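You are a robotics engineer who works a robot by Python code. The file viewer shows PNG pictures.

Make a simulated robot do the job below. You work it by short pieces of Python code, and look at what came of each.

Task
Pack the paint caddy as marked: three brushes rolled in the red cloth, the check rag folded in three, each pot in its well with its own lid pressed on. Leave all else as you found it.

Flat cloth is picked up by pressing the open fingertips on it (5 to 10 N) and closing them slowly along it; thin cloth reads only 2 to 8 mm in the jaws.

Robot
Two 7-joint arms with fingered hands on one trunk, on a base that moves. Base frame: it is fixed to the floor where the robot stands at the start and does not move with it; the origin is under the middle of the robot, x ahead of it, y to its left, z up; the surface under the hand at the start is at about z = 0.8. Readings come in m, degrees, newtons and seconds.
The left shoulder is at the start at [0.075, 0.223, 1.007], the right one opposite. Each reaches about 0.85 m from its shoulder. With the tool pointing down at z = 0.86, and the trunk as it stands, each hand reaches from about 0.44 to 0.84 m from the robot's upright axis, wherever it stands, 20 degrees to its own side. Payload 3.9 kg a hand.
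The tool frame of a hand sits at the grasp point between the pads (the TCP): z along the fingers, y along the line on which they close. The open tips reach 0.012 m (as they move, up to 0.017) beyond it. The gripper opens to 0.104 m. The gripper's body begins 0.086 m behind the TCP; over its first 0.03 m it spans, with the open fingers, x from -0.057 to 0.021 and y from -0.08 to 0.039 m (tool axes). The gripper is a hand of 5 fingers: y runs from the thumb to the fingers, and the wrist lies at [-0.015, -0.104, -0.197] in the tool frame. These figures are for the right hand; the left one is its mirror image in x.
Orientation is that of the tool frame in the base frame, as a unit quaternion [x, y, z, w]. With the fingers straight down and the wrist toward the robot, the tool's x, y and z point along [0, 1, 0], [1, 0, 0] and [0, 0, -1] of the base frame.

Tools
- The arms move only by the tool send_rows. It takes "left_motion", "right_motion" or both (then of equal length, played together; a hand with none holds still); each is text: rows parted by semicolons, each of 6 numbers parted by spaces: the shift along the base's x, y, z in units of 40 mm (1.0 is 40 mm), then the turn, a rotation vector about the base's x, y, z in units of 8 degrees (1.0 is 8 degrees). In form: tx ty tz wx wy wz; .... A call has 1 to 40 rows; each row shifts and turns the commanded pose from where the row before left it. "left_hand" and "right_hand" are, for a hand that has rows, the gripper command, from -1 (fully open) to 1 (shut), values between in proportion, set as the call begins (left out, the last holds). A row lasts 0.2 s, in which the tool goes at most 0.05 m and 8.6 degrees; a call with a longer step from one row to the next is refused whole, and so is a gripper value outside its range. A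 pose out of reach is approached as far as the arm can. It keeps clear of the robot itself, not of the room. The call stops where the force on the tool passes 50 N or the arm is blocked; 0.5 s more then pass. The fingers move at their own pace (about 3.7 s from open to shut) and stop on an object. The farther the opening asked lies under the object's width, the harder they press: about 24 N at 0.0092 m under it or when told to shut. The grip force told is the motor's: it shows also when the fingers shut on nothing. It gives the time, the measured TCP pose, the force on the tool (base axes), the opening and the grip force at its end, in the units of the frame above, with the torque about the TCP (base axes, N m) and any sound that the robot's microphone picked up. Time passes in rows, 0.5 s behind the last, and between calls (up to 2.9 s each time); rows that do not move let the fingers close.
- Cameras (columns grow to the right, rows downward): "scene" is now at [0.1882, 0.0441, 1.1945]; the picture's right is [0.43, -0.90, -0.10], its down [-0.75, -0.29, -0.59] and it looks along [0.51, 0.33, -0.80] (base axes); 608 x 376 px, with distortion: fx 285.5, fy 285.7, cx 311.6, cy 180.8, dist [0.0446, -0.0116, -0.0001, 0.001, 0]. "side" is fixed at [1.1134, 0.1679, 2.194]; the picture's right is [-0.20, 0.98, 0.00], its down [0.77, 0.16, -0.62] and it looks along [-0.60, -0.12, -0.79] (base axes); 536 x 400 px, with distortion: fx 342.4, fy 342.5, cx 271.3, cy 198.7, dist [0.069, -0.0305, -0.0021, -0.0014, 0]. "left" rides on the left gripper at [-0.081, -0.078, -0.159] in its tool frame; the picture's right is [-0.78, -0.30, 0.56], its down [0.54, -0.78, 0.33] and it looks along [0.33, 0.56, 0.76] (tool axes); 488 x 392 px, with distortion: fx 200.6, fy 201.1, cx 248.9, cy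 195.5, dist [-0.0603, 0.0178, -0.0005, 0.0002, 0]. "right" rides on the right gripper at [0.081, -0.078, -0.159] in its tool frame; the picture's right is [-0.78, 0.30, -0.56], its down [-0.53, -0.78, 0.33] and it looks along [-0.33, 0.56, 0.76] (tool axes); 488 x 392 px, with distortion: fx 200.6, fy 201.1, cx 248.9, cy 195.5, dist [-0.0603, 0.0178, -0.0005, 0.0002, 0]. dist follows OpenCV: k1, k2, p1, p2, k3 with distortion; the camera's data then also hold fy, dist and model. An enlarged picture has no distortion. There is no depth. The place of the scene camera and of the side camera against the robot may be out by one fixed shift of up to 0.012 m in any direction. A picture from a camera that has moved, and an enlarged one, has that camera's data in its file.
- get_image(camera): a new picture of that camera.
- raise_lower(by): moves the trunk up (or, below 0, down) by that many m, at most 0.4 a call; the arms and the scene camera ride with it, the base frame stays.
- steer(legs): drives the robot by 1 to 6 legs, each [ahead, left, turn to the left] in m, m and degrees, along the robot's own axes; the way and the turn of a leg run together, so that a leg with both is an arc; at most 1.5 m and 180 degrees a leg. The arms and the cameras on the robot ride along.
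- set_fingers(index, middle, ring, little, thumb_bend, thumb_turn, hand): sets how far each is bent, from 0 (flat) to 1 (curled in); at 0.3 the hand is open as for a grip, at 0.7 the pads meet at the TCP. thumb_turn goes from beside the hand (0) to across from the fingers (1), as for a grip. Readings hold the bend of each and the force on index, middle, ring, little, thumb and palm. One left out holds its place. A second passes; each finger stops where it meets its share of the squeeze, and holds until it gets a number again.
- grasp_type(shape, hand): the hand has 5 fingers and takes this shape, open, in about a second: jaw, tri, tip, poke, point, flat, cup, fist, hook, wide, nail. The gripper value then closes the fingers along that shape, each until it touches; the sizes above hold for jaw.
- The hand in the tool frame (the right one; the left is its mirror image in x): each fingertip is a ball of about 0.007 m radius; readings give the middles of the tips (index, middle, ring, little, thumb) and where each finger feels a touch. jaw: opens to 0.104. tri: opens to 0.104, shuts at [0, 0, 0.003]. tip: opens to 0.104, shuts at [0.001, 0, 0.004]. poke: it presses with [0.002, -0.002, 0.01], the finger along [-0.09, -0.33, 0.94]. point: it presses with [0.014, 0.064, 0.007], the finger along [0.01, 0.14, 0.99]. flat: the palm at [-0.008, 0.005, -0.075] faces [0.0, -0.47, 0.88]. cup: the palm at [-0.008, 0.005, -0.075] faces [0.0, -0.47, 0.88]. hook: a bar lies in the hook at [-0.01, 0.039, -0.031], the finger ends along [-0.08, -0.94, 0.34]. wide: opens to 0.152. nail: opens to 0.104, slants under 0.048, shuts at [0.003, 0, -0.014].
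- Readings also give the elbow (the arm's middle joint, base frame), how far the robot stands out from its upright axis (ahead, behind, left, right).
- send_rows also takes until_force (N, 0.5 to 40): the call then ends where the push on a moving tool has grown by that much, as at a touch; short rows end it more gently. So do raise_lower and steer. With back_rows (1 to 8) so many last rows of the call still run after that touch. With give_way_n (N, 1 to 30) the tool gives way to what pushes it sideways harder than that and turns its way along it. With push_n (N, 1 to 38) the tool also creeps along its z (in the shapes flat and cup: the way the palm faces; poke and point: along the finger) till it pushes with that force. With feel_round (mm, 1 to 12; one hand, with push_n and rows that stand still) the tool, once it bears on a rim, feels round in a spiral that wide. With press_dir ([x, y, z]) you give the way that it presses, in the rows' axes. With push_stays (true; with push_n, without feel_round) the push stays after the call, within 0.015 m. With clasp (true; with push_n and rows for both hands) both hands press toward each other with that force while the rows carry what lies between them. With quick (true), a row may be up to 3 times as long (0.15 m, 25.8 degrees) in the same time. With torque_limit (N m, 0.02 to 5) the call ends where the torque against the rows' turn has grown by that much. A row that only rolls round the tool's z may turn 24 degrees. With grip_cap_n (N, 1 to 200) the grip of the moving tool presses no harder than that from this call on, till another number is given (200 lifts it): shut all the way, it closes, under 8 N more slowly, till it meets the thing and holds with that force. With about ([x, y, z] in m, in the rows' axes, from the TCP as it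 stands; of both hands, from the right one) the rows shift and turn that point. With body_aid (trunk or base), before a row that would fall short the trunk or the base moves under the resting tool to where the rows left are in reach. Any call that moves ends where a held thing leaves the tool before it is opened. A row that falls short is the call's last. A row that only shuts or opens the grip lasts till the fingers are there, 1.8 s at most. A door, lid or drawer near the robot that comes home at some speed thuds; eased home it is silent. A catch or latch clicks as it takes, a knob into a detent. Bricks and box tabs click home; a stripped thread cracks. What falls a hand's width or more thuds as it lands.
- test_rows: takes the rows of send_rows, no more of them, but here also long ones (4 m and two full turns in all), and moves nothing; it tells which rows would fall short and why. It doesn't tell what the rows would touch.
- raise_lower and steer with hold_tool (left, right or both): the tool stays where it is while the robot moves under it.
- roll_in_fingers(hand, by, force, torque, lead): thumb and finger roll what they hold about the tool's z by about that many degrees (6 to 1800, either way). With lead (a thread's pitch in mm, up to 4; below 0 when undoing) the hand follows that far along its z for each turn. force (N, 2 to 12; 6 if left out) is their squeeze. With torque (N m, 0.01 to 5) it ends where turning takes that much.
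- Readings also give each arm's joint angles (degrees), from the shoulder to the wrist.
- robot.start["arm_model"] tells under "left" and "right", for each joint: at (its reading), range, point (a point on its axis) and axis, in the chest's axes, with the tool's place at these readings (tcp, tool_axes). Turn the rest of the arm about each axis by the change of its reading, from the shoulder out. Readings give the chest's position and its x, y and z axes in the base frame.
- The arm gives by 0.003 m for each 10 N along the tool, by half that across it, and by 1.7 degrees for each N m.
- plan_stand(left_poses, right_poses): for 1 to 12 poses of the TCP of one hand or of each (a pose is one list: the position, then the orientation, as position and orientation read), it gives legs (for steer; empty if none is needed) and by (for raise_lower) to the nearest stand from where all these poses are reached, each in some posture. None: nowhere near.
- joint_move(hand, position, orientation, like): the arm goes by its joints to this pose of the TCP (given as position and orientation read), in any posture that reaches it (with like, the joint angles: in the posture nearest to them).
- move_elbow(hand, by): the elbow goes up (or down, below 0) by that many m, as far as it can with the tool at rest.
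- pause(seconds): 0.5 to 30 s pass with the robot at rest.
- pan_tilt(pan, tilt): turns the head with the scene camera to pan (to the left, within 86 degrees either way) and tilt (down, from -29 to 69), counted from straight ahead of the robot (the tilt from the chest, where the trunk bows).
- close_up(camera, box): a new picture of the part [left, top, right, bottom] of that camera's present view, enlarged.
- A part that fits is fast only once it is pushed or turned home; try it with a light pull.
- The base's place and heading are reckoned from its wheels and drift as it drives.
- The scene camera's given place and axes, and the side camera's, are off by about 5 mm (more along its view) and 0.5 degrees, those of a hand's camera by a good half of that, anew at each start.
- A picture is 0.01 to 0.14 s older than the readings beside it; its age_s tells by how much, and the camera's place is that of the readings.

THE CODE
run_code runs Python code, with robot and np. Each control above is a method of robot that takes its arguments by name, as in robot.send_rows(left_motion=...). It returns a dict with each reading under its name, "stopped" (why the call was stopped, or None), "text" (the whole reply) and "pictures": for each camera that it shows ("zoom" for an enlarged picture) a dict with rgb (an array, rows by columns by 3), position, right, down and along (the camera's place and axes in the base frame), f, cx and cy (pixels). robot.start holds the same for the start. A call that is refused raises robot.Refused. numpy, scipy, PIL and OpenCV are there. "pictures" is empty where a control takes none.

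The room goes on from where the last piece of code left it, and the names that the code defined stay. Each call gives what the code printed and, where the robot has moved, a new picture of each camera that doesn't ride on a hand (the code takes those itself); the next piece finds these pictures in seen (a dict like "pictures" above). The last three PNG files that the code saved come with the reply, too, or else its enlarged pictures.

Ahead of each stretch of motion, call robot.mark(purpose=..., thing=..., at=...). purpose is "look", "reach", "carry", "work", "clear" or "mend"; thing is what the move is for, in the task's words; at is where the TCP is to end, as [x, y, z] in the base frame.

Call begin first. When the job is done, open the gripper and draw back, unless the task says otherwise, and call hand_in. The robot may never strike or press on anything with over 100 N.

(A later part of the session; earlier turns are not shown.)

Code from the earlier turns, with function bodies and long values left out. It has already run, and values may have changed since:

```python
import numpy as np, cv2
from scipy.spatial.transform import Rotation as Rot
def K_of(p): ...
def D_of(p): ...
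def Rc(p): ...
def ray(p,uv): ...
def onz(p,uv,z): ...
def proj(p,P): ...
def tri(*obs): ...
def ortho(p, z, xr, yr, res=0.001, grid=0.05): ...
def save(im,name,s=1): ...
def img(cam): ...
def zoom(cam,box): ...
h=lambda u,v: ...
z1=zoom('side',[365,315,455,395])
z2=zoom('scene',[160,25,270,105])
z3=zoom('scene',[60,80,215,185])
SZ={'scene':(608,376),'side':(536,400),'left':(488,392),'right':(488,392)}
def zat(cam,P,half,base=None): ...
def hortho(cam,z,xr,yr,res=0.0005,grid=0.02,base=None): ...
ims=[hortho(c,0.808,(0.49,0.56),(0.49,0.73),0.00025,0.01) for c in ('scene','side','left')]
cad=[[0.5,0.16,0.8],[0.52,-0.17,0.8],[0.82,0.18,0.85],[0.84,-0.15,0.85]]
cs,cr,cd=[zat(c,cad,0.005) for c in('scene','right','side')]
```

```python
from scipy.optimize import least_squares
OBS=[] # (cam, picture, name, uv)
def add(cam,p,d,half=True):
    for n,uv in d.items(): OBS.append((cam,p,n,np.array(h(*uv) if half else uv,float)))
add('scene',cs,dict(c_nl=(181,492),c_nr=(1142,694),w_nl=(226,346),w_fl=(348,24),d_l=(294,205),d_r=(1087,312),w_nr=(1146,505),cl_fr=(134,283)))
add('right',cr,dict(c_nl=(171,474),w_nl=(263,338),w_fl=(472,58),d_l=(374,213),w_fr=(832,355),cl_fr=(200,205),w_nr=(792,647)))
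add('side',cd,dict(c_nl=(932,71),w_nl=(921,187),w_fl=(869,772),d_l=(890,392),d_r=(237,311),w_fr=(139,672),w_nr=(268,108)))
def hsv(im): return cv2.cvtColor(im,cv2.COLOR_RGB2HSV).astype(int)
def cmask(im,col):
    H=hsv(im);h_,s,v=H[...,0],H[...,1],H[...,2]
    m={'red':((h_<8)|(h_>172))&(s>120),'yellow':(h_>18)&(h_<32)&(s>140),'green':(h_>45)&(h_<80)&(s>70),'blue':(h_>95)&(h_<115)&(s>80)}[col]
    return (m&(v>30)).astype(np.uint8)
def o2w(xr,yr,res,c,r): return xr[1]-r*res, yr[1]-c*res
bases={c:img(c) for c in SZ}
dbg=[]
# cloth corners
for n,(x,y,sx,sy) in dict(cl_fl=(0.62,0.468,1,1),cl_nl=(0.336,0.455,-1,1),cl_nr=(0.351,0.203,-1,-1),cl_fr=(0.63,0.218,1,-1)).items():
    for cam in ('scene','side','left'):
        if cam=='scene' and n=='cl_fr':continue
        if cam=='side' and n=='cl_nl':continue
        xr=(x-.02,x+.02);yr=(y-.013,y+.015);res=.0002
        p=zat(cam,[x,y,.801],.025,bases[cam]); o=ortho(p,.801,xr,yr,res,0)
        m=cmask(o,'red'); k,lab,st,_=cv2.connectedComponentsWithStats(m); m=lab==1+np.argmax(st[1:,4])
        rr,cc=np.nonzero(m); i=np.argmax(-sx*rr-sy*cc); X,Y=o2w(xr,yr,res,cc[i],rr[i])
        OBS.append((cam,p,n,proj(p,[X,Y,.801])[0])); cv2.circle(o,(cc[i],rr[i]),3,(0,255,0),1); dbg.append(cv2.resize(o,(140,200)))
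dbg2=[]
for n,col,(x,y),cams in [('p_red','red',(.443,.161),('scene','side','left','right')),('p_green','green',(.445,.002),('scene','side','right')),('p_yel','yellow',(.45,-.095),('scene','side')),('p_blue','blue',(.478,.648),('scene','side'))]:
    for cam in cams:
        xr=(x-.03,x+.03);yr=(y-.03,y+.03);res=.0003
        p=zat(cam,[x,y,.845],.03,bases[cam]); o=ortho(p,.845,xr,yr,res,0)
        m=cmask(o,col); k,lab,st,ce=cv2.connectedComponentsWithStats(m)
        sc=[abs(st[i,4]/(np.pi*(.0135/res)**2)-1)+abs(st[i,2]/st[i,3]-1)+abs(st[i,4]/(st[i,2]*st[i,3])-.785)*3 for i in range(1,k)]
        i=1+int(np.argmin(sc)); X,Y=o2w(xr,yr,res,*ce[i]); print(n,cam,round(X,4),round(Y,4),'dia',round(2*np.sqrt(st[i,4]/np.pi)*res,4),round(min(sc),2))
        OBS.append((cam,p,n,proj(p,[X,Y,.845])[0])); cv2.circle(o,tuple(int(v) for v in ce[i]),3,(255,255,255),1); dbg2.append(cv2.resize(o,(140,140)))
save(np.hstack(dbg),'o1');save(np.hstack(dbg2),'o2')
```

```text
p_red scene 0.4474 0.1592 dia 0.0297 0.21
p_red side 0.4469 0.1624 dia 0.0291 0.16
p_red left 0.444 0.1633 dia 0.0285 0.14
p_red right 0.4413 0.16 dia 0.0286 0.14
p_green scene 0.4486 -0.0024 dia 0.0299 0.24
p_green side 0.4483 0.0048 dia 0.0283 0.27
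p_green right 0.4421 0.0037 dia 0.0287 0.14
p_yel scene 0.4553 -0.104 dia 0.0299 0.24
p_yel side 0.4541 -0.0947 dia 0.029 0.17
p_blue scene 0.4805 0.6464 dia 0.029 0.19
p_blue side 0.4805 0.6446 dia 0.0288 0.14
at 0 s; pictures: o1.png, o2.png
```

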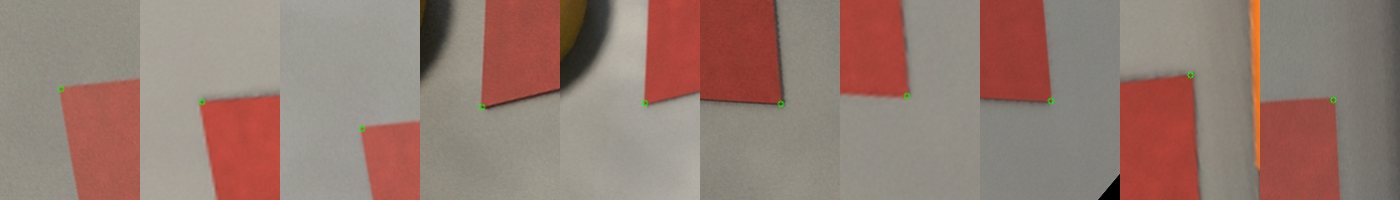

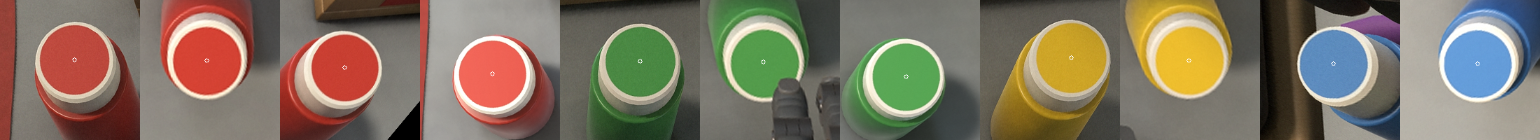

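```python
CAMS=['scene','side','left','right']
CAL={c:np.zeros(6) for c in CAMS}
def fix(p,cam,cal=None):
    if p.get('fixed'): p=p['raw']
    k=(cal or CAL)[cam]; M=Rc(p); q=dict(p); q['raw']=p; q['fixed']=True
    q['position']=np.array(p['position'])+(k[:3]@M if cam in('left','right') else k[:3])
    M2=Rot.from_rotvec(k[3:]).as_matrix()@M
    q['right'],q['down'],q['along']=M2; return q
KNOWN={}
def BA(OBS,groups=('cl_','p_','w_','d_','c_'),verbose=True,extra=None):
    names=sorted({o[2] for o in OBS if o[2] not in KNOWN})
    names=[n for n in names if sum(o[2]==n for o in OBS)>=2]
    ob=[o for o in OBS if o[2] in names or o[2] in KNOWN]
    X0=np.array([tri(*[(o[1],o[3]) for o in ob if o[2]==n])[0] for n in names])
    nd=[(Rc(o[1].get('raw',o[1]))@ray(o[1].get('raw',o[1]),o[3])[0]) for o in ob]
    def res(v):
        cal={c:v[6*i:6*i+6] for i,c in enumerate(CAMS)}; X=dict(zip(names,v[24:].reshape(-1,3))); X.update(KNOWN); r=[]
        for o,d in zip(ob,nd):
            q=fix(o[1],o[0],cal); M=np.array([q['right'],q['down'],q['along']]); e=M@(X[o[2]]-q['position'])
            r+=list(np.cross(e,d)/(0.0008 if o[0]=='side' else 0.0005))
        for c in CAMS:
            hc=c in('left','right'); r+=list(cal[c][:3]/(0.002 if hc else 0.007))+list(cal[c][3:]/np.radians(0.25 if hc else 0.45))
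        for g in groups:
            zs=np.array([X[n][2] for n in names if n.startswith(g)])
            if len(zs)>1: r+=list((zs-zs.mean())/0.0004)
        if extra: r+=list(extra(X))
        return np.array(r)
    s=least_squares(res,np.r_[np.concatenate([CAL[c] for c in CAMS]),X0.ravel()],x_scale=0.003,loss='soft_l1',f_scale=2)
    for i,c in enumerate(CAMS): CAL[c]=s.x[6*i:6*i+6]
    X=dict(zip(names,s.x[24:].reshape(-1,3)))
    if verbose:
        for c in CAMS: print(c,(CAL[c][:3]*1000).round(1),np.degrees(CAL[c][3:]).round(2))
        for n in names: print(n,X[n].round(4))
        e=np.linalg.norm(s.fun[:3*len(ob)].reshape(-1,3),axis=1); print('res',np.sqrt((e**2).mean()).round(2),[(o[0],o[2],round(x,1)) for o,x in zip(ob,e) if x>2])
    return X
PT=BA(OBS)
AM=robot.start['arm_model']
def fk(hand,q,full=False):
    m=AM[hand]; Rm=np.eye(3); t=np.zeros(3); pts=[];axs=[]
    for i in range(7):
        a=np.array(m['axis'][i]);a=a/np.linalg.norm(a);p=np.array(m['point'][i]); pts.append(Rm@p+t);axs.append(Rm@a)
        Ri=Rot.from_rotvec(a*np.radians(q[i]-m['at'][i])).as_matrix()
        t=Rm@(p-Ri@p)+t; Rm=Rm@Ri
    P=Rm@np.array(m['tcp'])+t; T=Rm@np.array(m['tool_axes']).T
    return (P,T,np.array(pts),np.array(axs)) if full else (P,T)
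st=robot.start
Cp=np.array(st['chest position']);Ca=np.array(st['chest axes']).T
for hd in('left','right'):
    P,T,pts,_=fk(hd,st[hd+'_joint angles'],True); print(Cp+Ca@P,Cp+Ca@pts[3],Cp+Ca@pts[5])
```

```text
scene [  2.9   1.9 -10.1] [-0.07  0.2  -0.05]
side [-1.  -0.7 -1.6] [ 0.    0.05 -0.02]
left [-0.5  1.2 -1.7] [-0.08  0.05 -0.05]
right [ 0.8 -0.7  1.3] [-0.19 -0.12 -0.15]
c_nl [0.4971 0.1442 0.8191]
cl_fl [0.6183 0.4686 0.7979]
cl_fr [0.6339 0.2167 0.798 ]
cl_nl [0.3349 0.4551 0.798 ]
cl_nr [0.3502 0.2025 0.798 ]
d_l [0.6615 0.1501 0.8382]
d_r [ 0.6849 -0.1497  0.8382]
p_blue [0.4789 0.6427 0.8414]
p_green [0.4462 0.0022 0.8415]
p_red [0.4453 0.1605 0.8415]
p_yel [ 0.4527 -0.0974  0.8415]
w_fl [0.8183 0.1682 0.8371]
w_fr [ 0.8414 -0.1448  0.8369]
w_nl [0.5636 0.149  0.8371]
w_nr [ 0.5886 -0.1642  0.8372]
res 0.51 []
[0.35180989 0.42975118 0.95110348] [0.04588232 0.54391969 0.94452782] [0.24705687 0.44481347 1.14822084]
[0.43608575 0.0026478  0.98051613] [ 0.35200183 -0.31424094  1.15736187] [ 0.33198983 -0.0124859   1.17790145]
at 0 s; pictures: none, as the robot has not moved
```

```python
ZT=0.797
D0=np.array([[0,1,0],[1,0,0],[0,0,-1.]]).T
def RT(yaw=0,pitch=0,roll=0):
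    return Rot.from_euler('z',yaw,degrees=True)*Rot.from_euler('y',pitch,degrees=True)*Rot.from_euler('x',roll,degrees=True)*Rot.from_matrix(D0)
def ik(hand,P,R,chest,q0=None,tries=6,seed=0):
    Cp,Ca=chest; Pt=Ca.T@(np.array(P)-Cp); Tt=Ca.T@R.as_matrix()
    lo,hi=np.array(AM[hand]['range']).T; best=None; rng=np.random.default_rng(seed)
    for k in range(tries):
        q=np.array(q0,float) if (q0 is not None and k==0) else (np.array(NOM[hand])+rng.normal(0,25,7)*(k>0)).clip(lo+5,hi-5)
        for it in range(60):
            p,T,pts,axs=fk(hand,q,True)
            e=np.r_[Pt-p,0.25*Rot.from_matrix(Tt@T.T).as_rotvec()]
            J=np.vstack([np.cross(axs,p-pts).T,0.25*axs.T])
            Ji=J.T@np.linalg.inv(J@J.T+1e-4*np.eye(6))
            g=np.clip(30-(q-lo),0,None)**2-np.clip(30-(hi-q),0,None)**2
            dq=np.degrees(Ji@e)+(np.eye(7)-Ji@J)@(g*0.01)*(it<50)
            dq*=min(1,15/np.abs(dq).max()); q=np.clip(q+dq,lo,hi)
            if it>8 and np.abs(dq).max()<0.05: break
        err=np.linalg.norm(e); mar=min((q-lo).min(),(hi-q).min())
        sc=mar if err<0.002 else -err*1000
        if best is None or sc>best[0]: best=(sc,q.copy(),Cp+Ca@pts[3])
        if sc>20: break
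    return best
NOM={'left':[20,50,40,100,60,-60,30],'right':[20,50,-40,100,-60,60,-30]}
def chest_at(dx,dy,dz=0,yaw=0,r=None):
    r=r or LAST; Cp=np.array(r['chest position']);Ca=np.array(r['chest axes']).T; x,y,hd=r['robot x, y, heading']
    Rz=Rot.from_euler('z',yaw-hd,degrees=True).as_matrix()
    return Rz@(Cp-[x,y,0])+[dx,dy,dz],Rz@Ca
LAST=robot.start
poses=[('right',(0.377,-0.005,0.81),RT(2)),('right',(0.43,0.335,0.81),RT(0)),('left',(0.655,0.2,0.81),RT(-88)),('right',(0.655,0.2,0.81),RT(92)),('left',(0.528,0.61,0.81),RT(3)),('left',(0.46,0.335,0.81),RT(0)),
('left',(0.36,0.42,0.81),RT(-25)),('right',(0.36,0.25,0.81),RT(25)),('right',(0.45,0.335,0.81),RT(0,-30)),('right',(0.5,0.335,0.83),RT(0,45)),('right',(0.4,0.335,0.81),RT(0,-28)),('right',(0.65,0.335,0.81),RT(0,-28))]
for dz in(0,0.1):
  for dx,dy in[(0,0.3),(-0.08,0.3),(-0.15,0.3),(-0.08,0.2)]:
    print(dz,dx,dy,[int(ik(hd,P,R,chest_at(dx,dy,dz),tries=3)[0]) for hd,P,R in poses])
pl=lambda P,R:list(map(float,P))+list(map(float,R.as_quat()))
print(robot.plan_stand(left_poses=[pl(P,R) for hd,P,R in poses if hd=='left'],right_poses=[pl(P,R) for i,(hd,P,R) in enumerate(poses) if hd=='right' and i!=3])['text'])
```

```text
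0 0 0.3 [-16, 23, 8, 29, 25, 19, -45, -9, 16, 20, 10, 20]
0 -0.08 0.3 [12, 24, -67, -38, 26, 17, 9, 13, 19, 13, 16, 19]
0 -0.15 0.3 [26, 26, -127, -92, 31, 19, 23, 27, 20, -45, 20, 15]
0 -0.08 0.2 [8, 19, -42, -49, 33, 19, 9, 21, 12, -63, 8, 9]
0.1 0 0.3 [1, 23, -6, 36, 29, 8, -13, 2, 20, 22, 19, 20]
0.1 -0.08 0.3 [15, 24, -75, -44, 36, 17, 12, 16, 20, 12, 20, 17]
0.1 -0.15 0.3 [29, 25, -135, -107, 42, 25, 26, 30, 20, -47, 20, 10]
0.1 -0.08 0.2 [12, 19, -46, -55, 44, 21, 12, 22, 14, -49, 13, 5]
legs: None
by: None
at 0 s; pictures: scene, side
```

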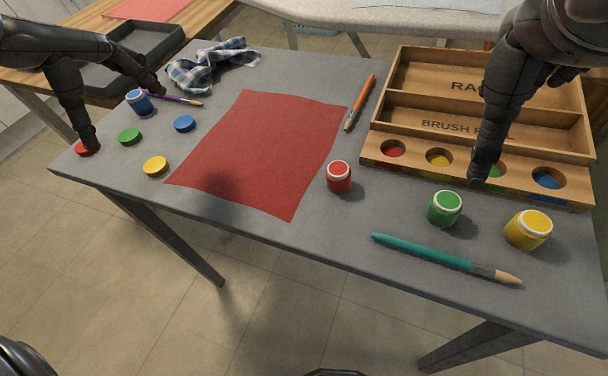

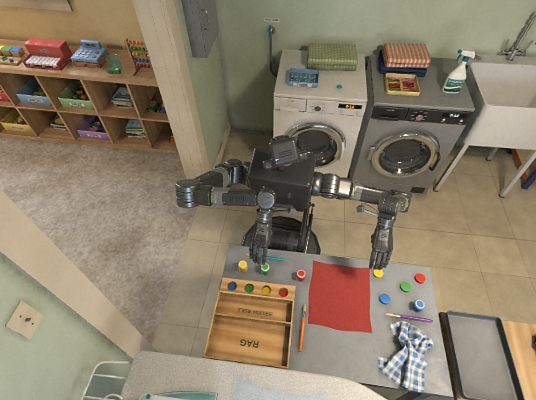

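```python
def F(p,cam): return fix(p,cam)
sd=F(zoom('side',[180,90,480,330]),'side')
save(sd['rgb'],'z1',2)
save(ortho(sd,0.0,(-1.2,0.6),(-0.8,1.2),0.002,0.2),'o1')
save(ortho(F(img('scene'),'scene'),0.0,(-0.2,1.4),(-0.6,1.2),0.002,0.2),'o2')
```

```text
at 0 s; pictures: z1.png, o1.png, o2.png
```

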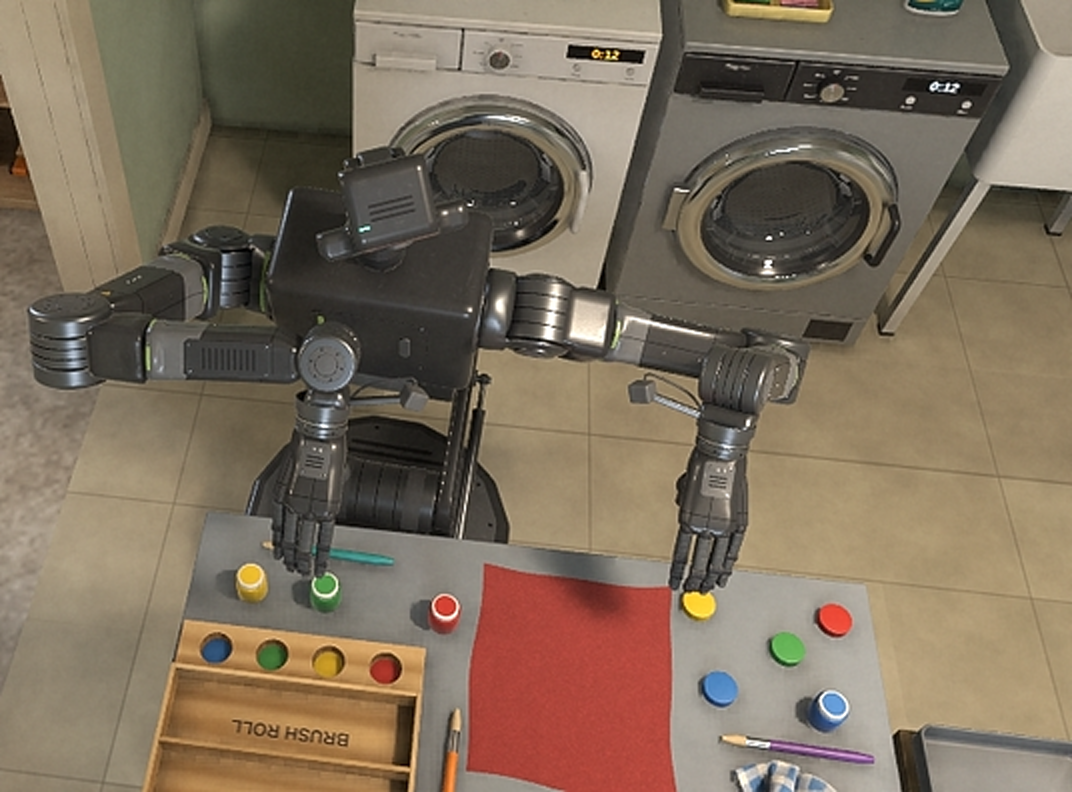

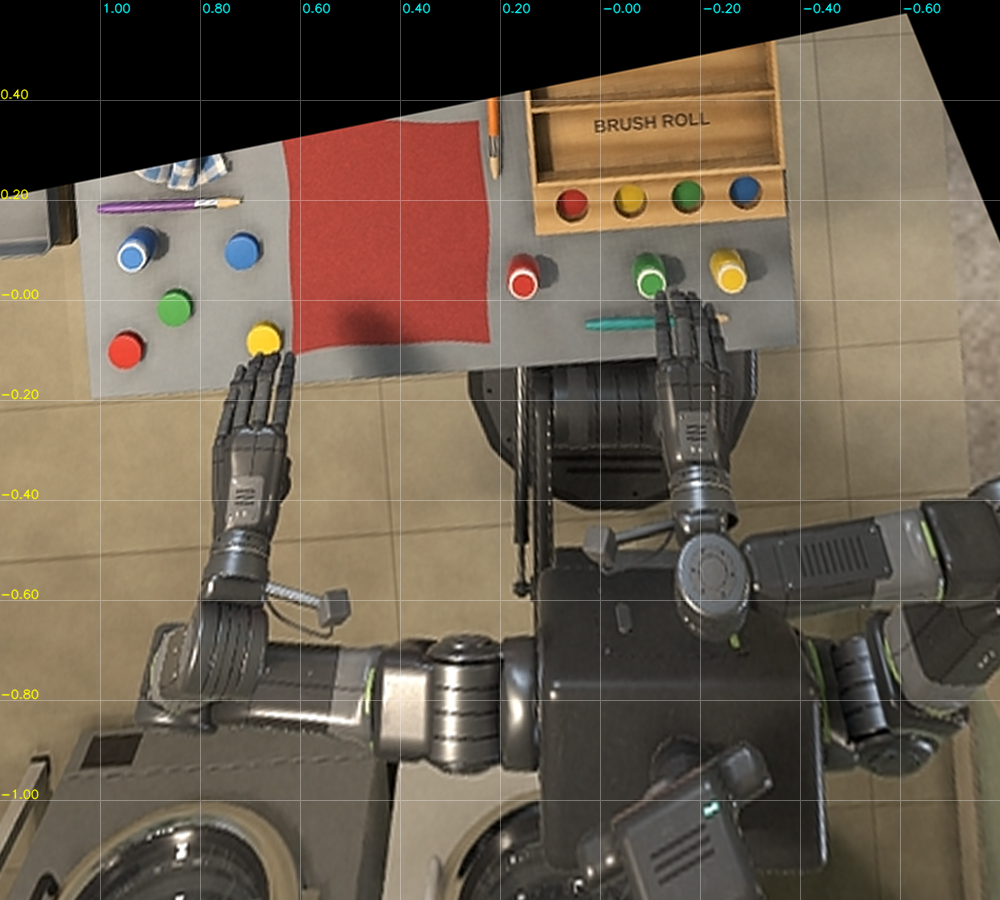

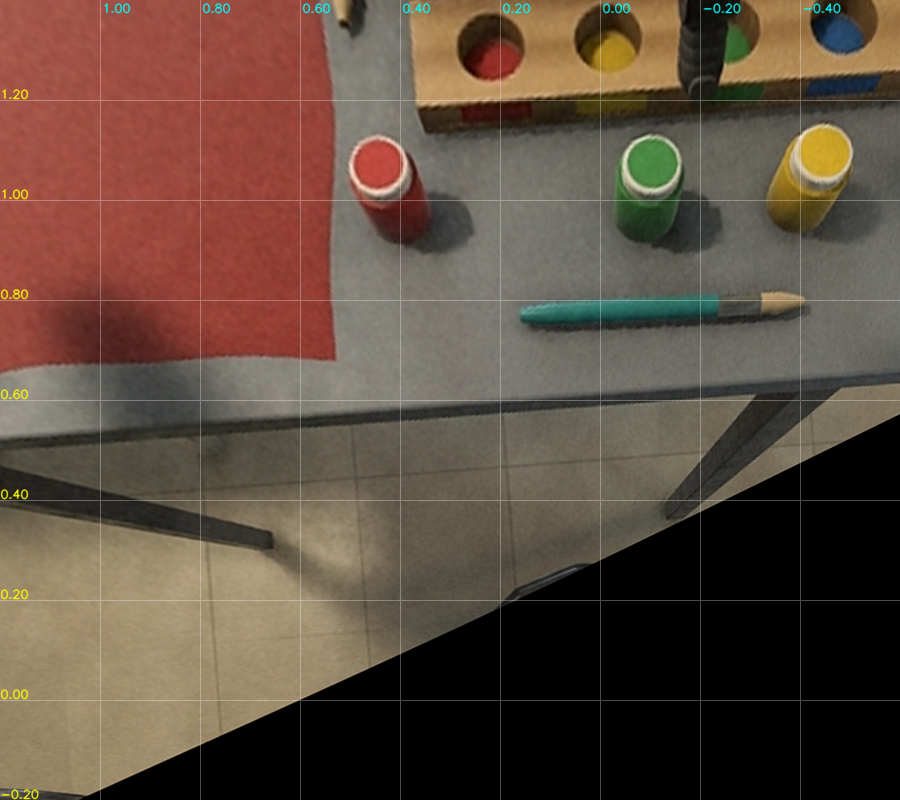

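```python
def pose(hd,r=None):
    r=r or LAST; return np.array(r[hd+'_position'],float),Rot.from_quat(r[hd+'_orientation'])
def G(w,full=0.104): return float(np.clip(1-2*w/full,-1,1))
def ypr(R):
    return (R*Rot.from_matrix(D0).inv()).as_euler('ZYX',degrees=True).round(1)
def show(r,hands=('left','right'),tips=False):
    print('t',r['time_s'],'stopped:',r['stopped'],'| base',r['robot x, y, heading'],'chest z',r['chest position'][2])
    for hd in hands:
        P,R=pose(hd,r); print(' ',hd,P,ypr(R),'F',r[hd+'_contact_force'],'open',r[hd+'_opening'],'grip',r[hd+'_grasp_force'],'ff',r[hd+'_finger forces'],'q',np.round(r[hd+'_joint angles']).astype(int).tolist())
        if tips: print('    tips',r[hd+'_fingertips'],r[hd+'_bend'])
    known=('time_s','left_','right_','trunk travel','robot x','stands out','chest','head pan')
    ex=[l for l in r['text'].split('\n') if l.strip() and not l.startswith(known)]
    if ex: print('  note:',ex)
def do(name,quiet=False,hands=('left','right'),tips=False,**kw):
    global LAST
    r=getattr(robot,name)(**kw); LAST=r
    if not quiet: show(r,hands,tips)
    return r
def plan(way,v=0.032,w=6.5,sm=2.0,start=None):
    hs=list(way); n=len(way[hs[0]]); W={}
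    for hd in hs:
        pts=[(start or {}).get(hd) or pose(hd)]
        for x in way[hd]:
            P=pts[-1][0] if x[0] is None else np.array(x[0],float); R=pts[-1][1] if x[1] is None else x[1]
            pts.append((P,R))
        W[hd]=pts
    vs=v if np.ndim(v) else [v]*n
    dur=[max(1e-3,max(max(np.linalg.norm(W[hd][i+1][0]-W[hd][i][0])/vs[i],np.degrees((W[hd][i+1][1]*W[hd][i][1].inv()).magnitude())/w) for hd in hs)) for i in range(n)]
    T=np.r_[0,np.cumsum(dur)]; N=int(np.ceil(T[-1]+sm-1e-6)); T=T*max(N-sm,1e-3)/T[-1]; out={}
    from scipy.spatial.transform import Slerp
    for hd in hs:
        Ps=np.array([p for p,_ in W[hd]]); sl=Slerp(T,Rot.concatenate([r for _,r in W[hd]])); seq=[]
        for k in range(N+1):
            ts=np.clip(k-np.linspace(0,sm,21),0,T[-1])
            seq.append((np.array([np.interp(ts,T,Ps[:,j]).mean() for j in range(3)]),sl(ts).mean()))
        out[hd]=seq
    return out
def rows_of(seq):
    return [np.r_[(b[0]-a[0])/0.04,np.degrees((b[1]*a[1].inv()).as_rotvec())/8] for a,b in zip(seq,seq[1:])]
def txt(rows): return '; '.join(' '.join('%.4f'%x for x in r) for r in rows)
def go(left=None,right=None,lg=None,rg=None,v=0.032,w=6.5,sm=2.0,test=False,still=0,quiet=False,tips=False,**kw):
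    way={k:x for k,x in(('left',left),('right',right)) if x is not None}
    pl_=plan(way,v,w,sm); rows={hd:rows_of(s)+[np.zeros(6)]*still for hd,s in pl_.items()}; N=len(next(iter(rows.values())))
    if test:
        k=max(1,int(np.ceil(N/40))); a={hd+'_motion':txt(rows_of(s[::k]+([s[-1]] if (len(s)-1)%k else []))) for hd,s in pl_.items()}
        t=robot.test_rows(**a)['text']; print(N,'rows:',t); return t
    for i in range(0,N,40):
        a={hd+'_motion':txt(r[i:i+40]) for hd,r in rows.items()}
        if lg is not None: a['left_hand']=lg
        if rg is not None: a['right_hand']=rg
        r=do('send_rows',quiet=quiet,hands=list(way),tips=tips,**a,**kw)
        if r['stopped']: break
    return r
def rel(hd,d,n=1,g=None,rot=(0,0,0),still=0,**kw):
    row=np.r_[np.array(d,float)/0.04/n,np.array(rot,float)/8/n]; a={hd+'_motion':txt([row]*n+[np.zeros(6)]*still)}
    if g is not None:a[hd+'_hand']=g
    return do('send_rows',hands=[hd],**a,**kw)
ims=[ortho(F(zat(c,[[.35,-.13,.8],[.41,.11,.8]],.003,bases[c]),c),ZT+.0065,(0.35,0.41),(-0.13,0.11),0.00025,0.01) for c in ('scene','right')]
save(np.vstack(ims),'o1')
ims=[ortho(F(zat(c,[[.54,.14,.8],[.77,.23,.8]],.003,bases[c]),c),ZT+.0065,(0.54,0.77),(0.14,0.23),0.0003,0.02) for c in ('scene','side','right','left')]
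save(np.hstack(ims),'o2')
ch=chest_at(0,0)
for hd,P,R in [('right',(0.378,-0.005,0.811),RT(2)),('right',(0.378,-0.005,0.87),RT(2)),('right',(0.378,-0.005,0.811),RT(2,8)),('left',(0.645,0.2,0.811),RT(-88)),('left',(0.645,0.2,0.811),RT(-88,-8)),('left',(0.645,0.2,0.88),RT(-88,-8))]:
    s=ik(hd,P,R,ch,q0=LAST[hd+'_joint angles']); print(hd,round(s[0]),s[1].round(),s[2].round(2))
go(left=[((0.645,0.2,0.90),RT(-88,-6)),((0.645,0.2,0.811),None)],right=[((0.378,-0.005,0.90),RT(2)),((0.378,-0.005,0.811),None)],test=True)
```

```text
right 9 [ 121.   15. -104.  135. -117.   89.  -60.] [ 0.38 -0.29  1.1 ]
right 11 [ 129.   18.  -97.  133. -106.   89.  -65.] [ 0.36 -0.3   1.14]
right 14 [ 117.   19.  -99.  130. -110.   88.  -69.] [ 0.38 -0.31  1.08]
left 22 [ 87.  27. -48.  51.  91. -93. -68.] [0.37 0.36 0.94]
left 22 [ 84.  27. -42.  49.  94. -93. -71.] [0.36 0.36 0.92]
left 20 [ 94.  29. -50.  48. 103. -95. -68.] [0.37 0.37 0.97]
19 rows: left hand would fall short: row 18 (row 18: joint 1, 2 at its end (1 is at the shoulder); short by 0.012 m and 0.0 degrees; another posture of the arm reaches the last pose; with body_aid the robot looks for a place from which the rows are in reach)
left fingertips at the last pose, as now bent (base frame): [[0.64, 0.141, 0.815], [0.657, 0.141, 0.814], [0.674, 0.141, 0.819], [0.689, 0.147, 0.837], [0.642, 0.258, 0.804]]
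right fingertips at the last pose, as now bent (base frame): [[0.435, 0.002, 0.809], [0.436, -0.015, 0.808], [0.437, -0.032, 0.812], [0.435, -0.047, 0.831], [0.318, -0.008, 0.809]]
at 0 s; pictures: scene, side, o1.png, o2.png
```

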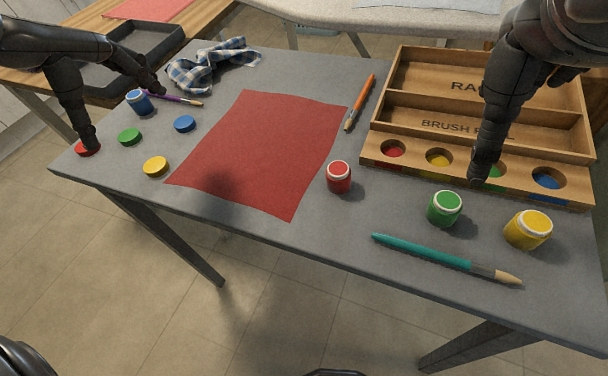

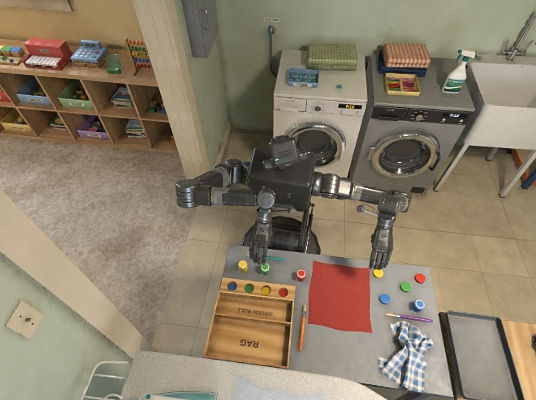

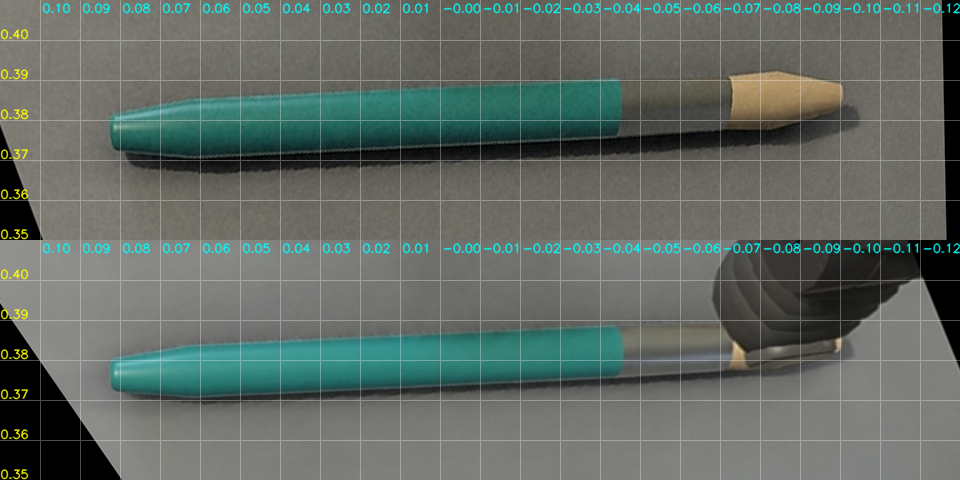

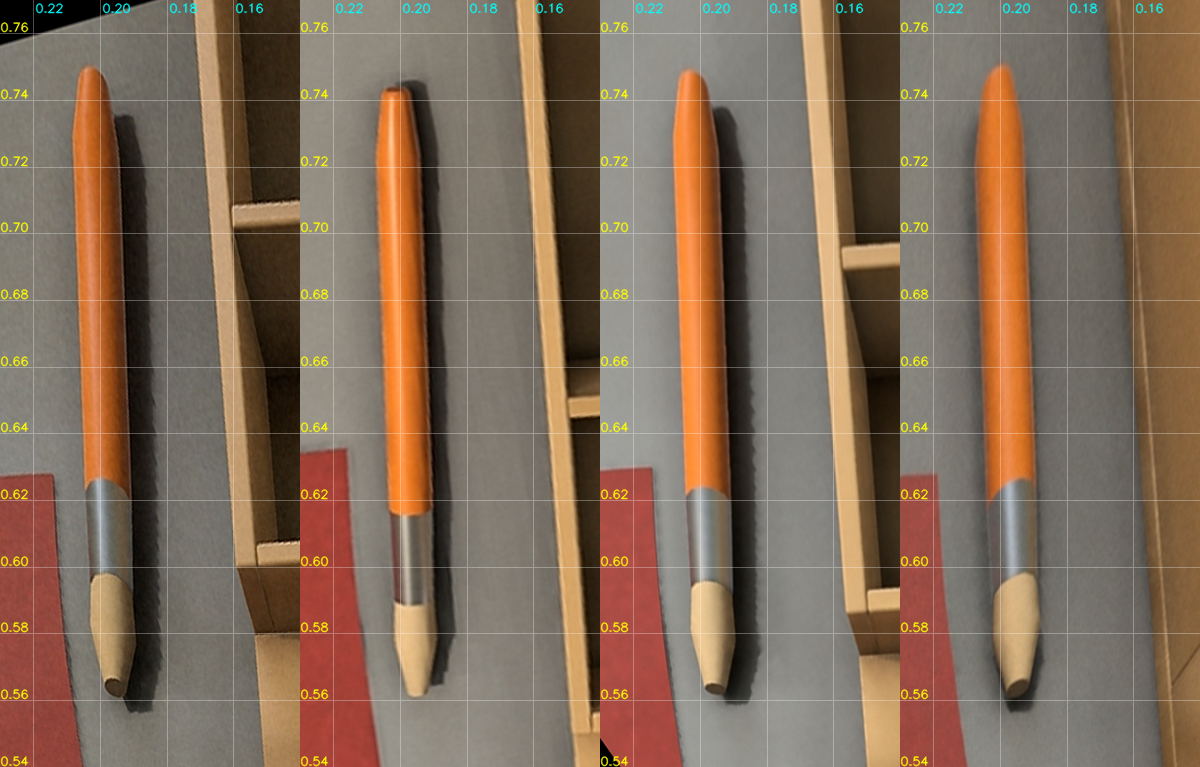

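```python
for via in [((0.55,0.36,0.92),RT(-5)),((0.58,0.30,0.92),RT(-20)),((0.50,0.30,0.90),RT(-10)),((0.6,0.4,0.9),RT(-10)),((0.50,0.35,0.90),RT(-45))]:
    t=go(left=[via,((0.654,0.199,0.87),RT(-87.7,-4)),((0.654,0.199,0.812),None)],test=True)
```

```text
24 rows: left hand would fall short: row 21, 22 (row 21: joint 1, 2 at its end (1 is at the shoulder); short by 0.004 m and 1.0 degrees; another posture of the arm reaches the last pose; with body_aid the robot looks for a place from which the rows are in reach)
left fingertips at the last pose, as now bent (base frame): [[0.65, 0.14, 0.814], [0.667, 0.139, 0.813], [0.684, 0.139, 0.817], [0.699, 0.144, 0.836], [0.651, 0.256, 0.807]]
23 rows: left hand would fall short: row 20, 21 (row 20: joint 1, 2 at its end (1 is at the shoulder); short by 0.003 m and 1.0 degrees; another posture of the arm reaches the last pose; with body_aid the robot looks for a place from which the rows are in reach)
left fingertips at the last pose, as now bent (base frame): [[0.65, 0.139, 0.814], [0.667, 0.139, 0.814], [0.684, 0.139, 0.818], [0.698, 0.144, 0.836], [0.651, 0.256, 0.807]]
23 rows: left hand would fall short: row 21 (row 21: joint 1, 2 at its end (1 is at the shoulder); short by 0.023 m and 2.0 degrees; another posture of the arm reaches the last pose; with body_aid the robot looks for a place from which the rows are in reach)
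left fingertips at the last pose, as now bent (base frame): [[0.649, 0.14, 0.814], [0.666, 0.139, 0.814], [0.683, 0.139, 0.818], [0.698, 0.144, 0.836], [0.65, 0.257, 0.807]]
24 rows: left hand would fall short: row 21, 22 (row 21: joint 1, 2 at its end (1 is at the shoulder); short by 0.004 m and 1.0 degrees; another posture of the arm reaches the last pose; with body_aid the robot looks for a place from which the rows are in reach)
left fingertips at the last pose, as now bent (base frame): [[0.65, 0.139, 0.814], [0.667, 0.139, 0.813], [0.684, 0.139, 0.817], [0.698, 0.144, 0.836], [0.651, 0.256, 0.807]]
18 rows: every row is in reach
left fingertips at the last pose, as now bent (base frame): [[0.649, 0.14, 0.814], [0.666, 0.139, 0.813], [0.683, 0.139, 0.817], [0.698, 0.144, 0.836], [0.65, 0.257, 0.807]]
at 0 s; pictures: scene, side
```

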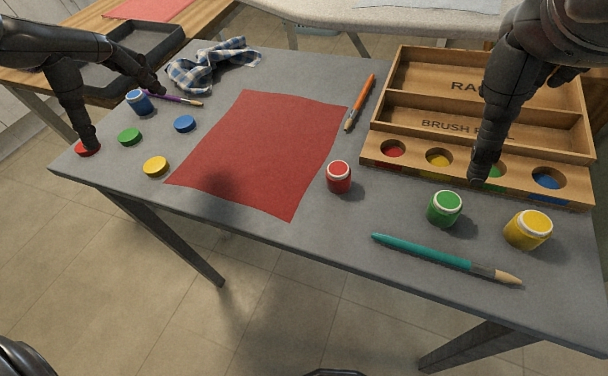

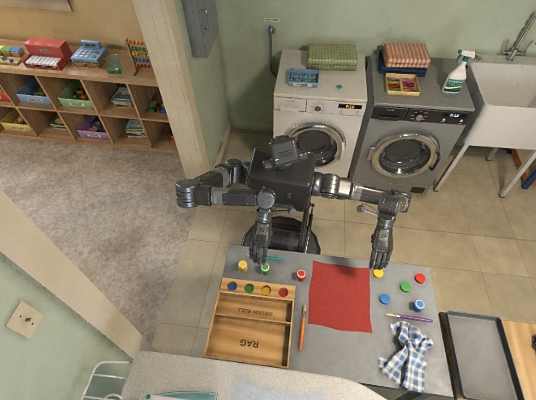

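```python
robot.mark(purpose='reach',thing='orange and teal brushes',at=[0.654,0.199,0.812])
Ro=RT(-87.7,-4)
s=ik('left',(0.654,0.199,0.92),Ro,chest_at(0,0),q0=[94,29,-50,48,103,-95,-68]); print(s)
do('joint_move',hand='left',position=[0.654,0.199,0.92],orientation=[float(x) for x in Ro.as_quat()],like=[float(x) for x in s[1]],hands=['left'])
go(left=[((0.654,0.199,0.865),Ro)],right=[((0.381,-0.003,0.87),RT(2.5))],lg=G(0.03),rg=G(0.03),v=0.014,tips=True)
Li,Ri=img('left'),img('right')
save(np.hstack([Li['rgb'],Ri['rgb']]),'h',1.4)
save(zoom('scene',[300,20,560,280])['rgb'],'z1',2)
```

```text
(np.float64(19.929348570035728), array([104.50691699,  26.68013256, -63.92477732,  40.6967096 ,
       109.75893335, -95.07065143, -68.27712954]), array([0.37640107, 0.35479258, 1.02271755]))
t 5.4 stopped: None | base [-0.001, -0.0008, -0.0] chest z 1.0154
  left [0.6541 0.1993 0.9195] [-87.8  -3.9  -0.1] F [0.1, 0.0, -0.5] open 0.1037 grip 0.1 ff [0.0, 0.1, 0.1, 0.1, 0.1, 0.0] q [104, 27, -63, 42, 109, -95, -68]
t 8.5 stopped: None | base [-0.001, -0.0008, -0.0] chest z 1.0151
  left [0.6537 0.1994 0.8653] [-87.8  -3.9  -0.1] F [0.0, 0.1, -0.1] open 0.0302 grip 0.1 ff [0.0, 0.0, 0.0, 0.0, 0.1, 0.0] q [99, 29, -65, 46, 110, -90, -69]
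    tips [[-0.0051, 0.0217, 0.0035], [0.0104, 0.022, 0.0045], [0.0275, 0.0229, 0.0004], [0.0432, 0.0251, -0.0121], [-0.0012, -0.0228, 0.0027]] [0.59, 0.59, 0.58, 0.58, 0.58, 1.0]
  right [ 0.3803 -0.0037  0.8712] [ 2.3 -0.2 -0. ] F [0.0, 0.0, 0.2] open 0.0288 grip 0.0 ff [0.0, 0.0, 0.0, 0.0, 0.0, 0.1] q [123, 18, -92, 133, -108, 95, -67]
    tips [[0.0058, 0.0208, 0.0046], [-0.0107, 0.0223, 0.0043], [-0.0272, 0.022, -0.0006], [-0.0435, 0.0246, -0.0117], [-0.0001, -0.023, 0.0027]] [0.59, 0.58, 0.59, 0.58, 0.59, 1.0]
  note: ["left joints allow a turn about the tool's z of: [20.0, -200.0]", "right joints allow a turn about the tool's z of: [300.0, -70.0]"]
at 9 s; pictures: scene, side, h.png, z1.png
```

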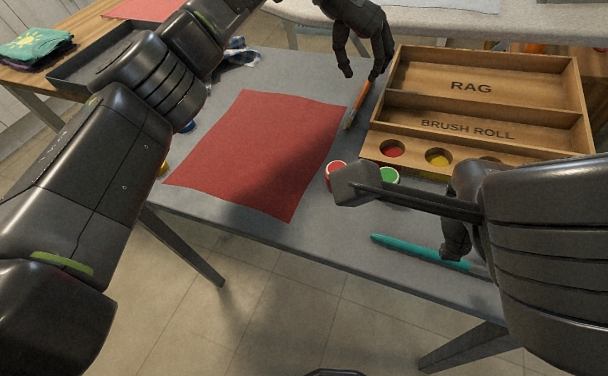

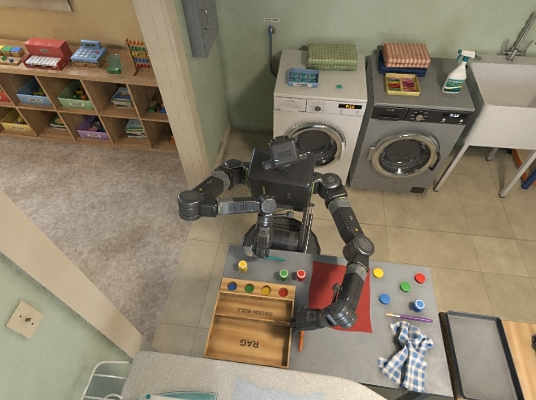

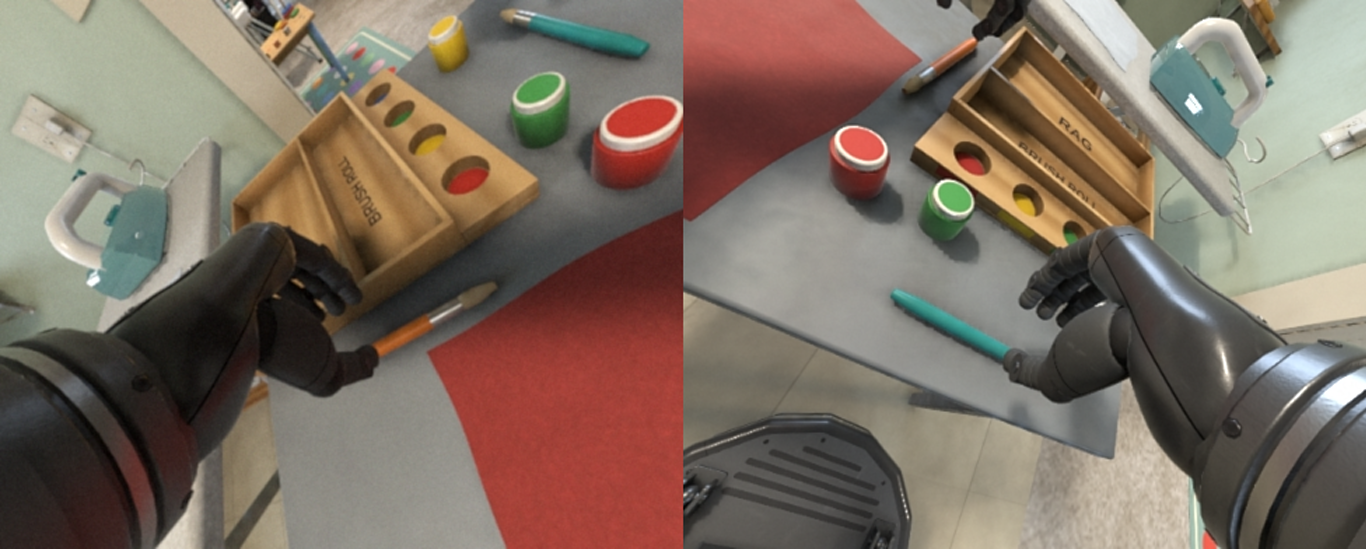

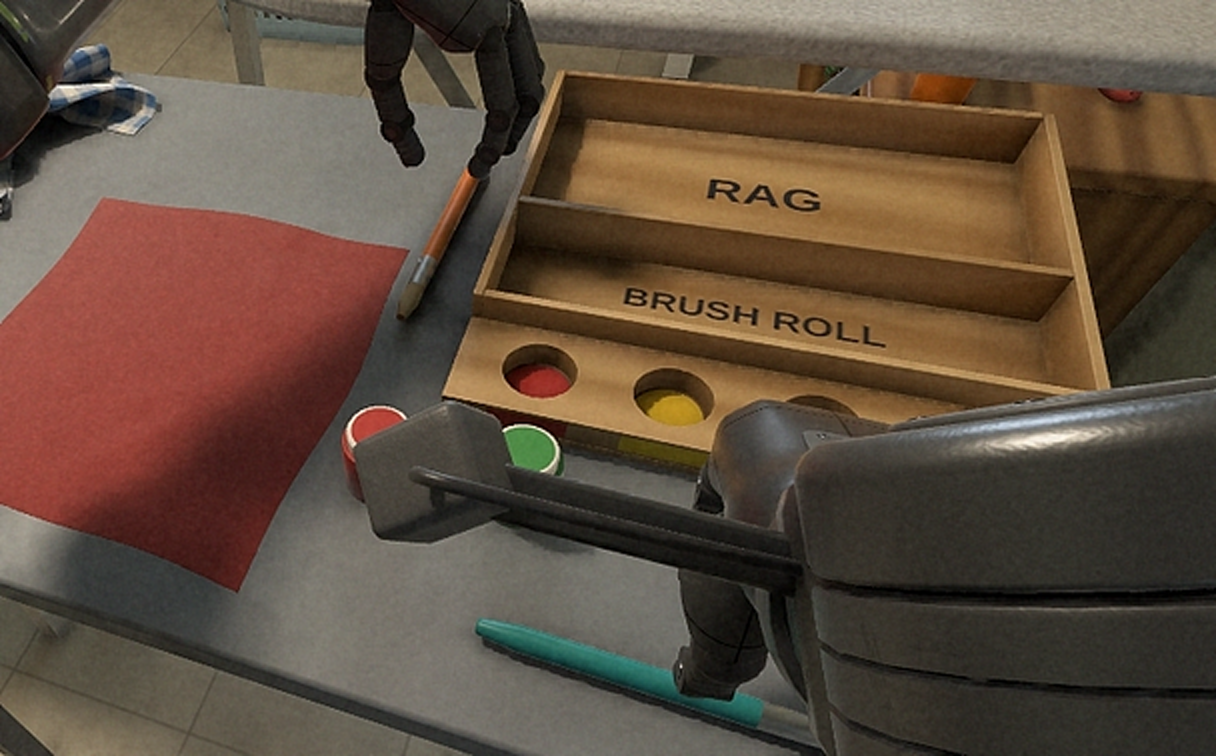

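```python
sd=F(zoom('side',[190,240,450,400]),'side')
save(ortho(sd,ZT+.005,(0.25,0.85),(-0.25,0.75)),'o1')
def disc(cam,col,x,y,z,dia=0.0287,half=0.03,base=None,keep=None):
    xr=(x-half,x+half);yr=(y-half,y+half);res=.0003
    p=F(zat(cam,[x,y,z],half,base),cam); o=ortho(p,z,xr,yr,res,0)
    m=cmask(o,col); k,lab,st,ce=cv2.connectedComponentsWithStats(m)
    if k<2: return None
    sc=[abs(st[i,4]/(np.pi*(dia/2/res)**2)-1)+abs(st[i,2]/st[i,3]-1)+abs(st[i,4]/(st[i,2]*st[i,3])-.785)*3 for i in range(1,k)]
    i=1+int(np.argmin(sc)); X,Y=o2w(xr,yr,res,*ce[i]); print(col,cam,round(X,4),round(Y,4),'dia',round(2*np.sqrt(st[i,4]/np.pi)*res,4),'q',round(min(sc),2))
    if keep and min(sc)<0.2: OBS.append((cam,p['raw'],keep,proj(p,[X,Y,z])[0]))
    return np.array([X,Y,z])
for cam in('side','left','right'):
    disc(cam,'green',0.446,0.08,0.8415,keep='p_green2'); disc(cam,'red',0.445,0.16,0.8415,keep='p_red')
disc('left','yellow',0.4527,-0.0974,0.8415,keep='p_yel')
a=ortho(F(zat('right',[[.35,-.13,.8],[.41,.11,.8]],.003),'right'),ZT+.0065,(0.35,0.41),(-0.13,0.11),0.00025,0.01)
save(a,'o2')
save(ortho(F(zat('left',[[.54,.14,.8],[.70,.23,.8]],.003),'left'),ZT+.0065,(0.54,0.70),(0.14,0.23),0.0003,0.02),'o3')
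```

```text
green side 0.4591 0.0867 dia 0.0291 q 0.06
red side 0.4453 0.1601 dia 0.0291 q 0.06
green left 0.4576 0.0859 dia 0.0292 q 0.06
red left 0.4438 0.1596 dia 0.0291 q 0.04
green right 0.46 0.0867 dia 0.0293 q 0.06
red right 0.4463 0.1606 dia 0.0292 q 0.04
yellow left 0.4509 -0.0989 dia 0.0289 q 0.05
at 9 s; pictures: o1.png, o2.png, o3.png
```

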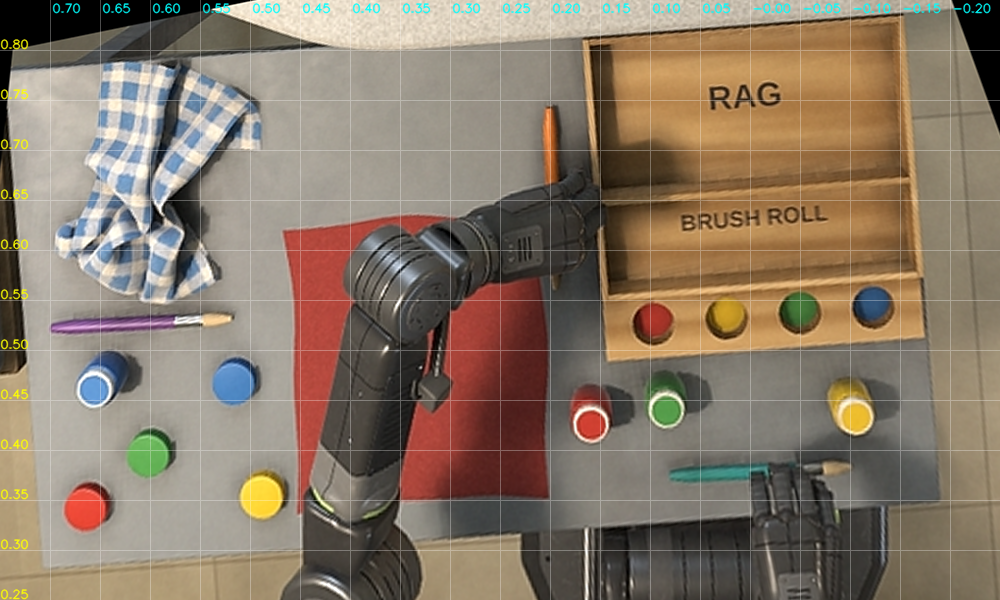

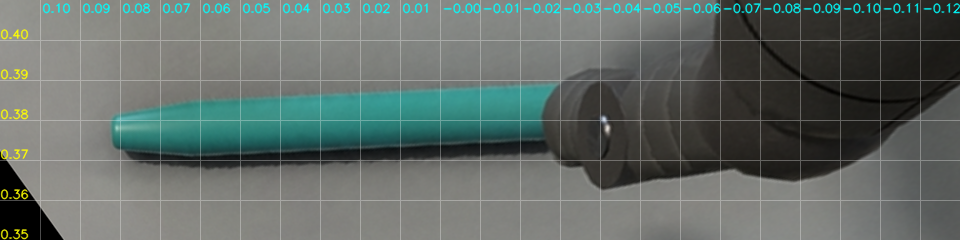

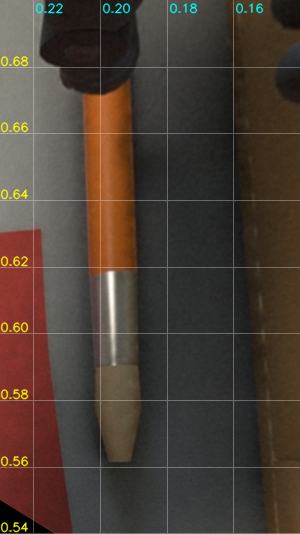

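```python
robot.mark(purpose='reach',thing='orange and teal brushes',at=[0.654,0.199,0.81])
go(left=[((0.654,0.199,0.818),Ro)],right=[((0.3815,-0.003,0.818),RT(2.5))],v=0.015,sm=1)
go(left=[((0.654,0.199,0.805),Ro)],right=[((0.3815,-0.003,0.805),RT(2.5))],v=0.002,sm=0.5,until_force=2.5)
save(np.hstack([img('left')['rgb'],img('right')['rgb']]),'h',1.4)
save(zoom('scene',[320,50,420,130])['rgb'],'z1',1.5)
```

```text
t 10.0 stopped: None | base [-0.001, -0.0008, -0.0] chest z 1.0151
  left [0.6538 0.1993 0.8175] [-87.4  -4.6   0. ] F [0.2, 1.6, 1.0] open 0.0302 grip 0.0 ff [0.0, 1.4, 0.1, 0.0, 0.0, 0.1] q [93, 30, -64, 48, 109, -86, -72]
  right [ 0.3815 -0.0023  0.8175] [ 2.8 -0.2 -0.1] F [-0.1, -0.1, 0.1] open 0.0288 grip 0.0 ff [0.0, 0.0, 0.0, 0.0, 0.1, 0.1] q [117, 16, -99, 134, -118, 93, -64]
  note: ["left joints allow a turn about the tool's z of: [20.0, -210.0]", "right joints allow a turn about the tool's z of: [290.0, -70.0]"]
t 11.6 stopped: stopped in row 5 (left hand): the force on the tool changed by as much as was asked; the commanded pose now lies on the row's line, as far along as the tool got | base [-0.001, -0.0008, -0.0] chest z 1.0151
  left [0.6543 0.1992 0.8137] [-87.9  -3.8   0.2] F [-0.5, 0.2, 1.3] open 0.0307 grip 0.0 ff [0.0, 0.0, 0.0, 0.0, 1.2, 0.0] q [93, 30, -64, 47, 108, -86, -72]
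  right [ 0.3815 -0.0035  0.8129] [2.6 0.  0. ] F [-0.1, -0.2, 0.1] open 0.0288 grip 0.0 ff [0.0, 0.1, 0.0, 0.0, 0.0, 0.0] q [117, 17, -100, 134, -118, 93, -63]
  note: ["left joints allow a turn about the tool's z of: [20.0, -210.0]", "right joints allow a turn about the tool's z of: [290.0, -70.0]", "stopped in row 5 (left hand): the force on the tool changed by as much as was asked; the commanded pose now lies on the row's line, as far along as the tool got"]
at 12 s; pictures: scene, side, h.png, z1.png
```

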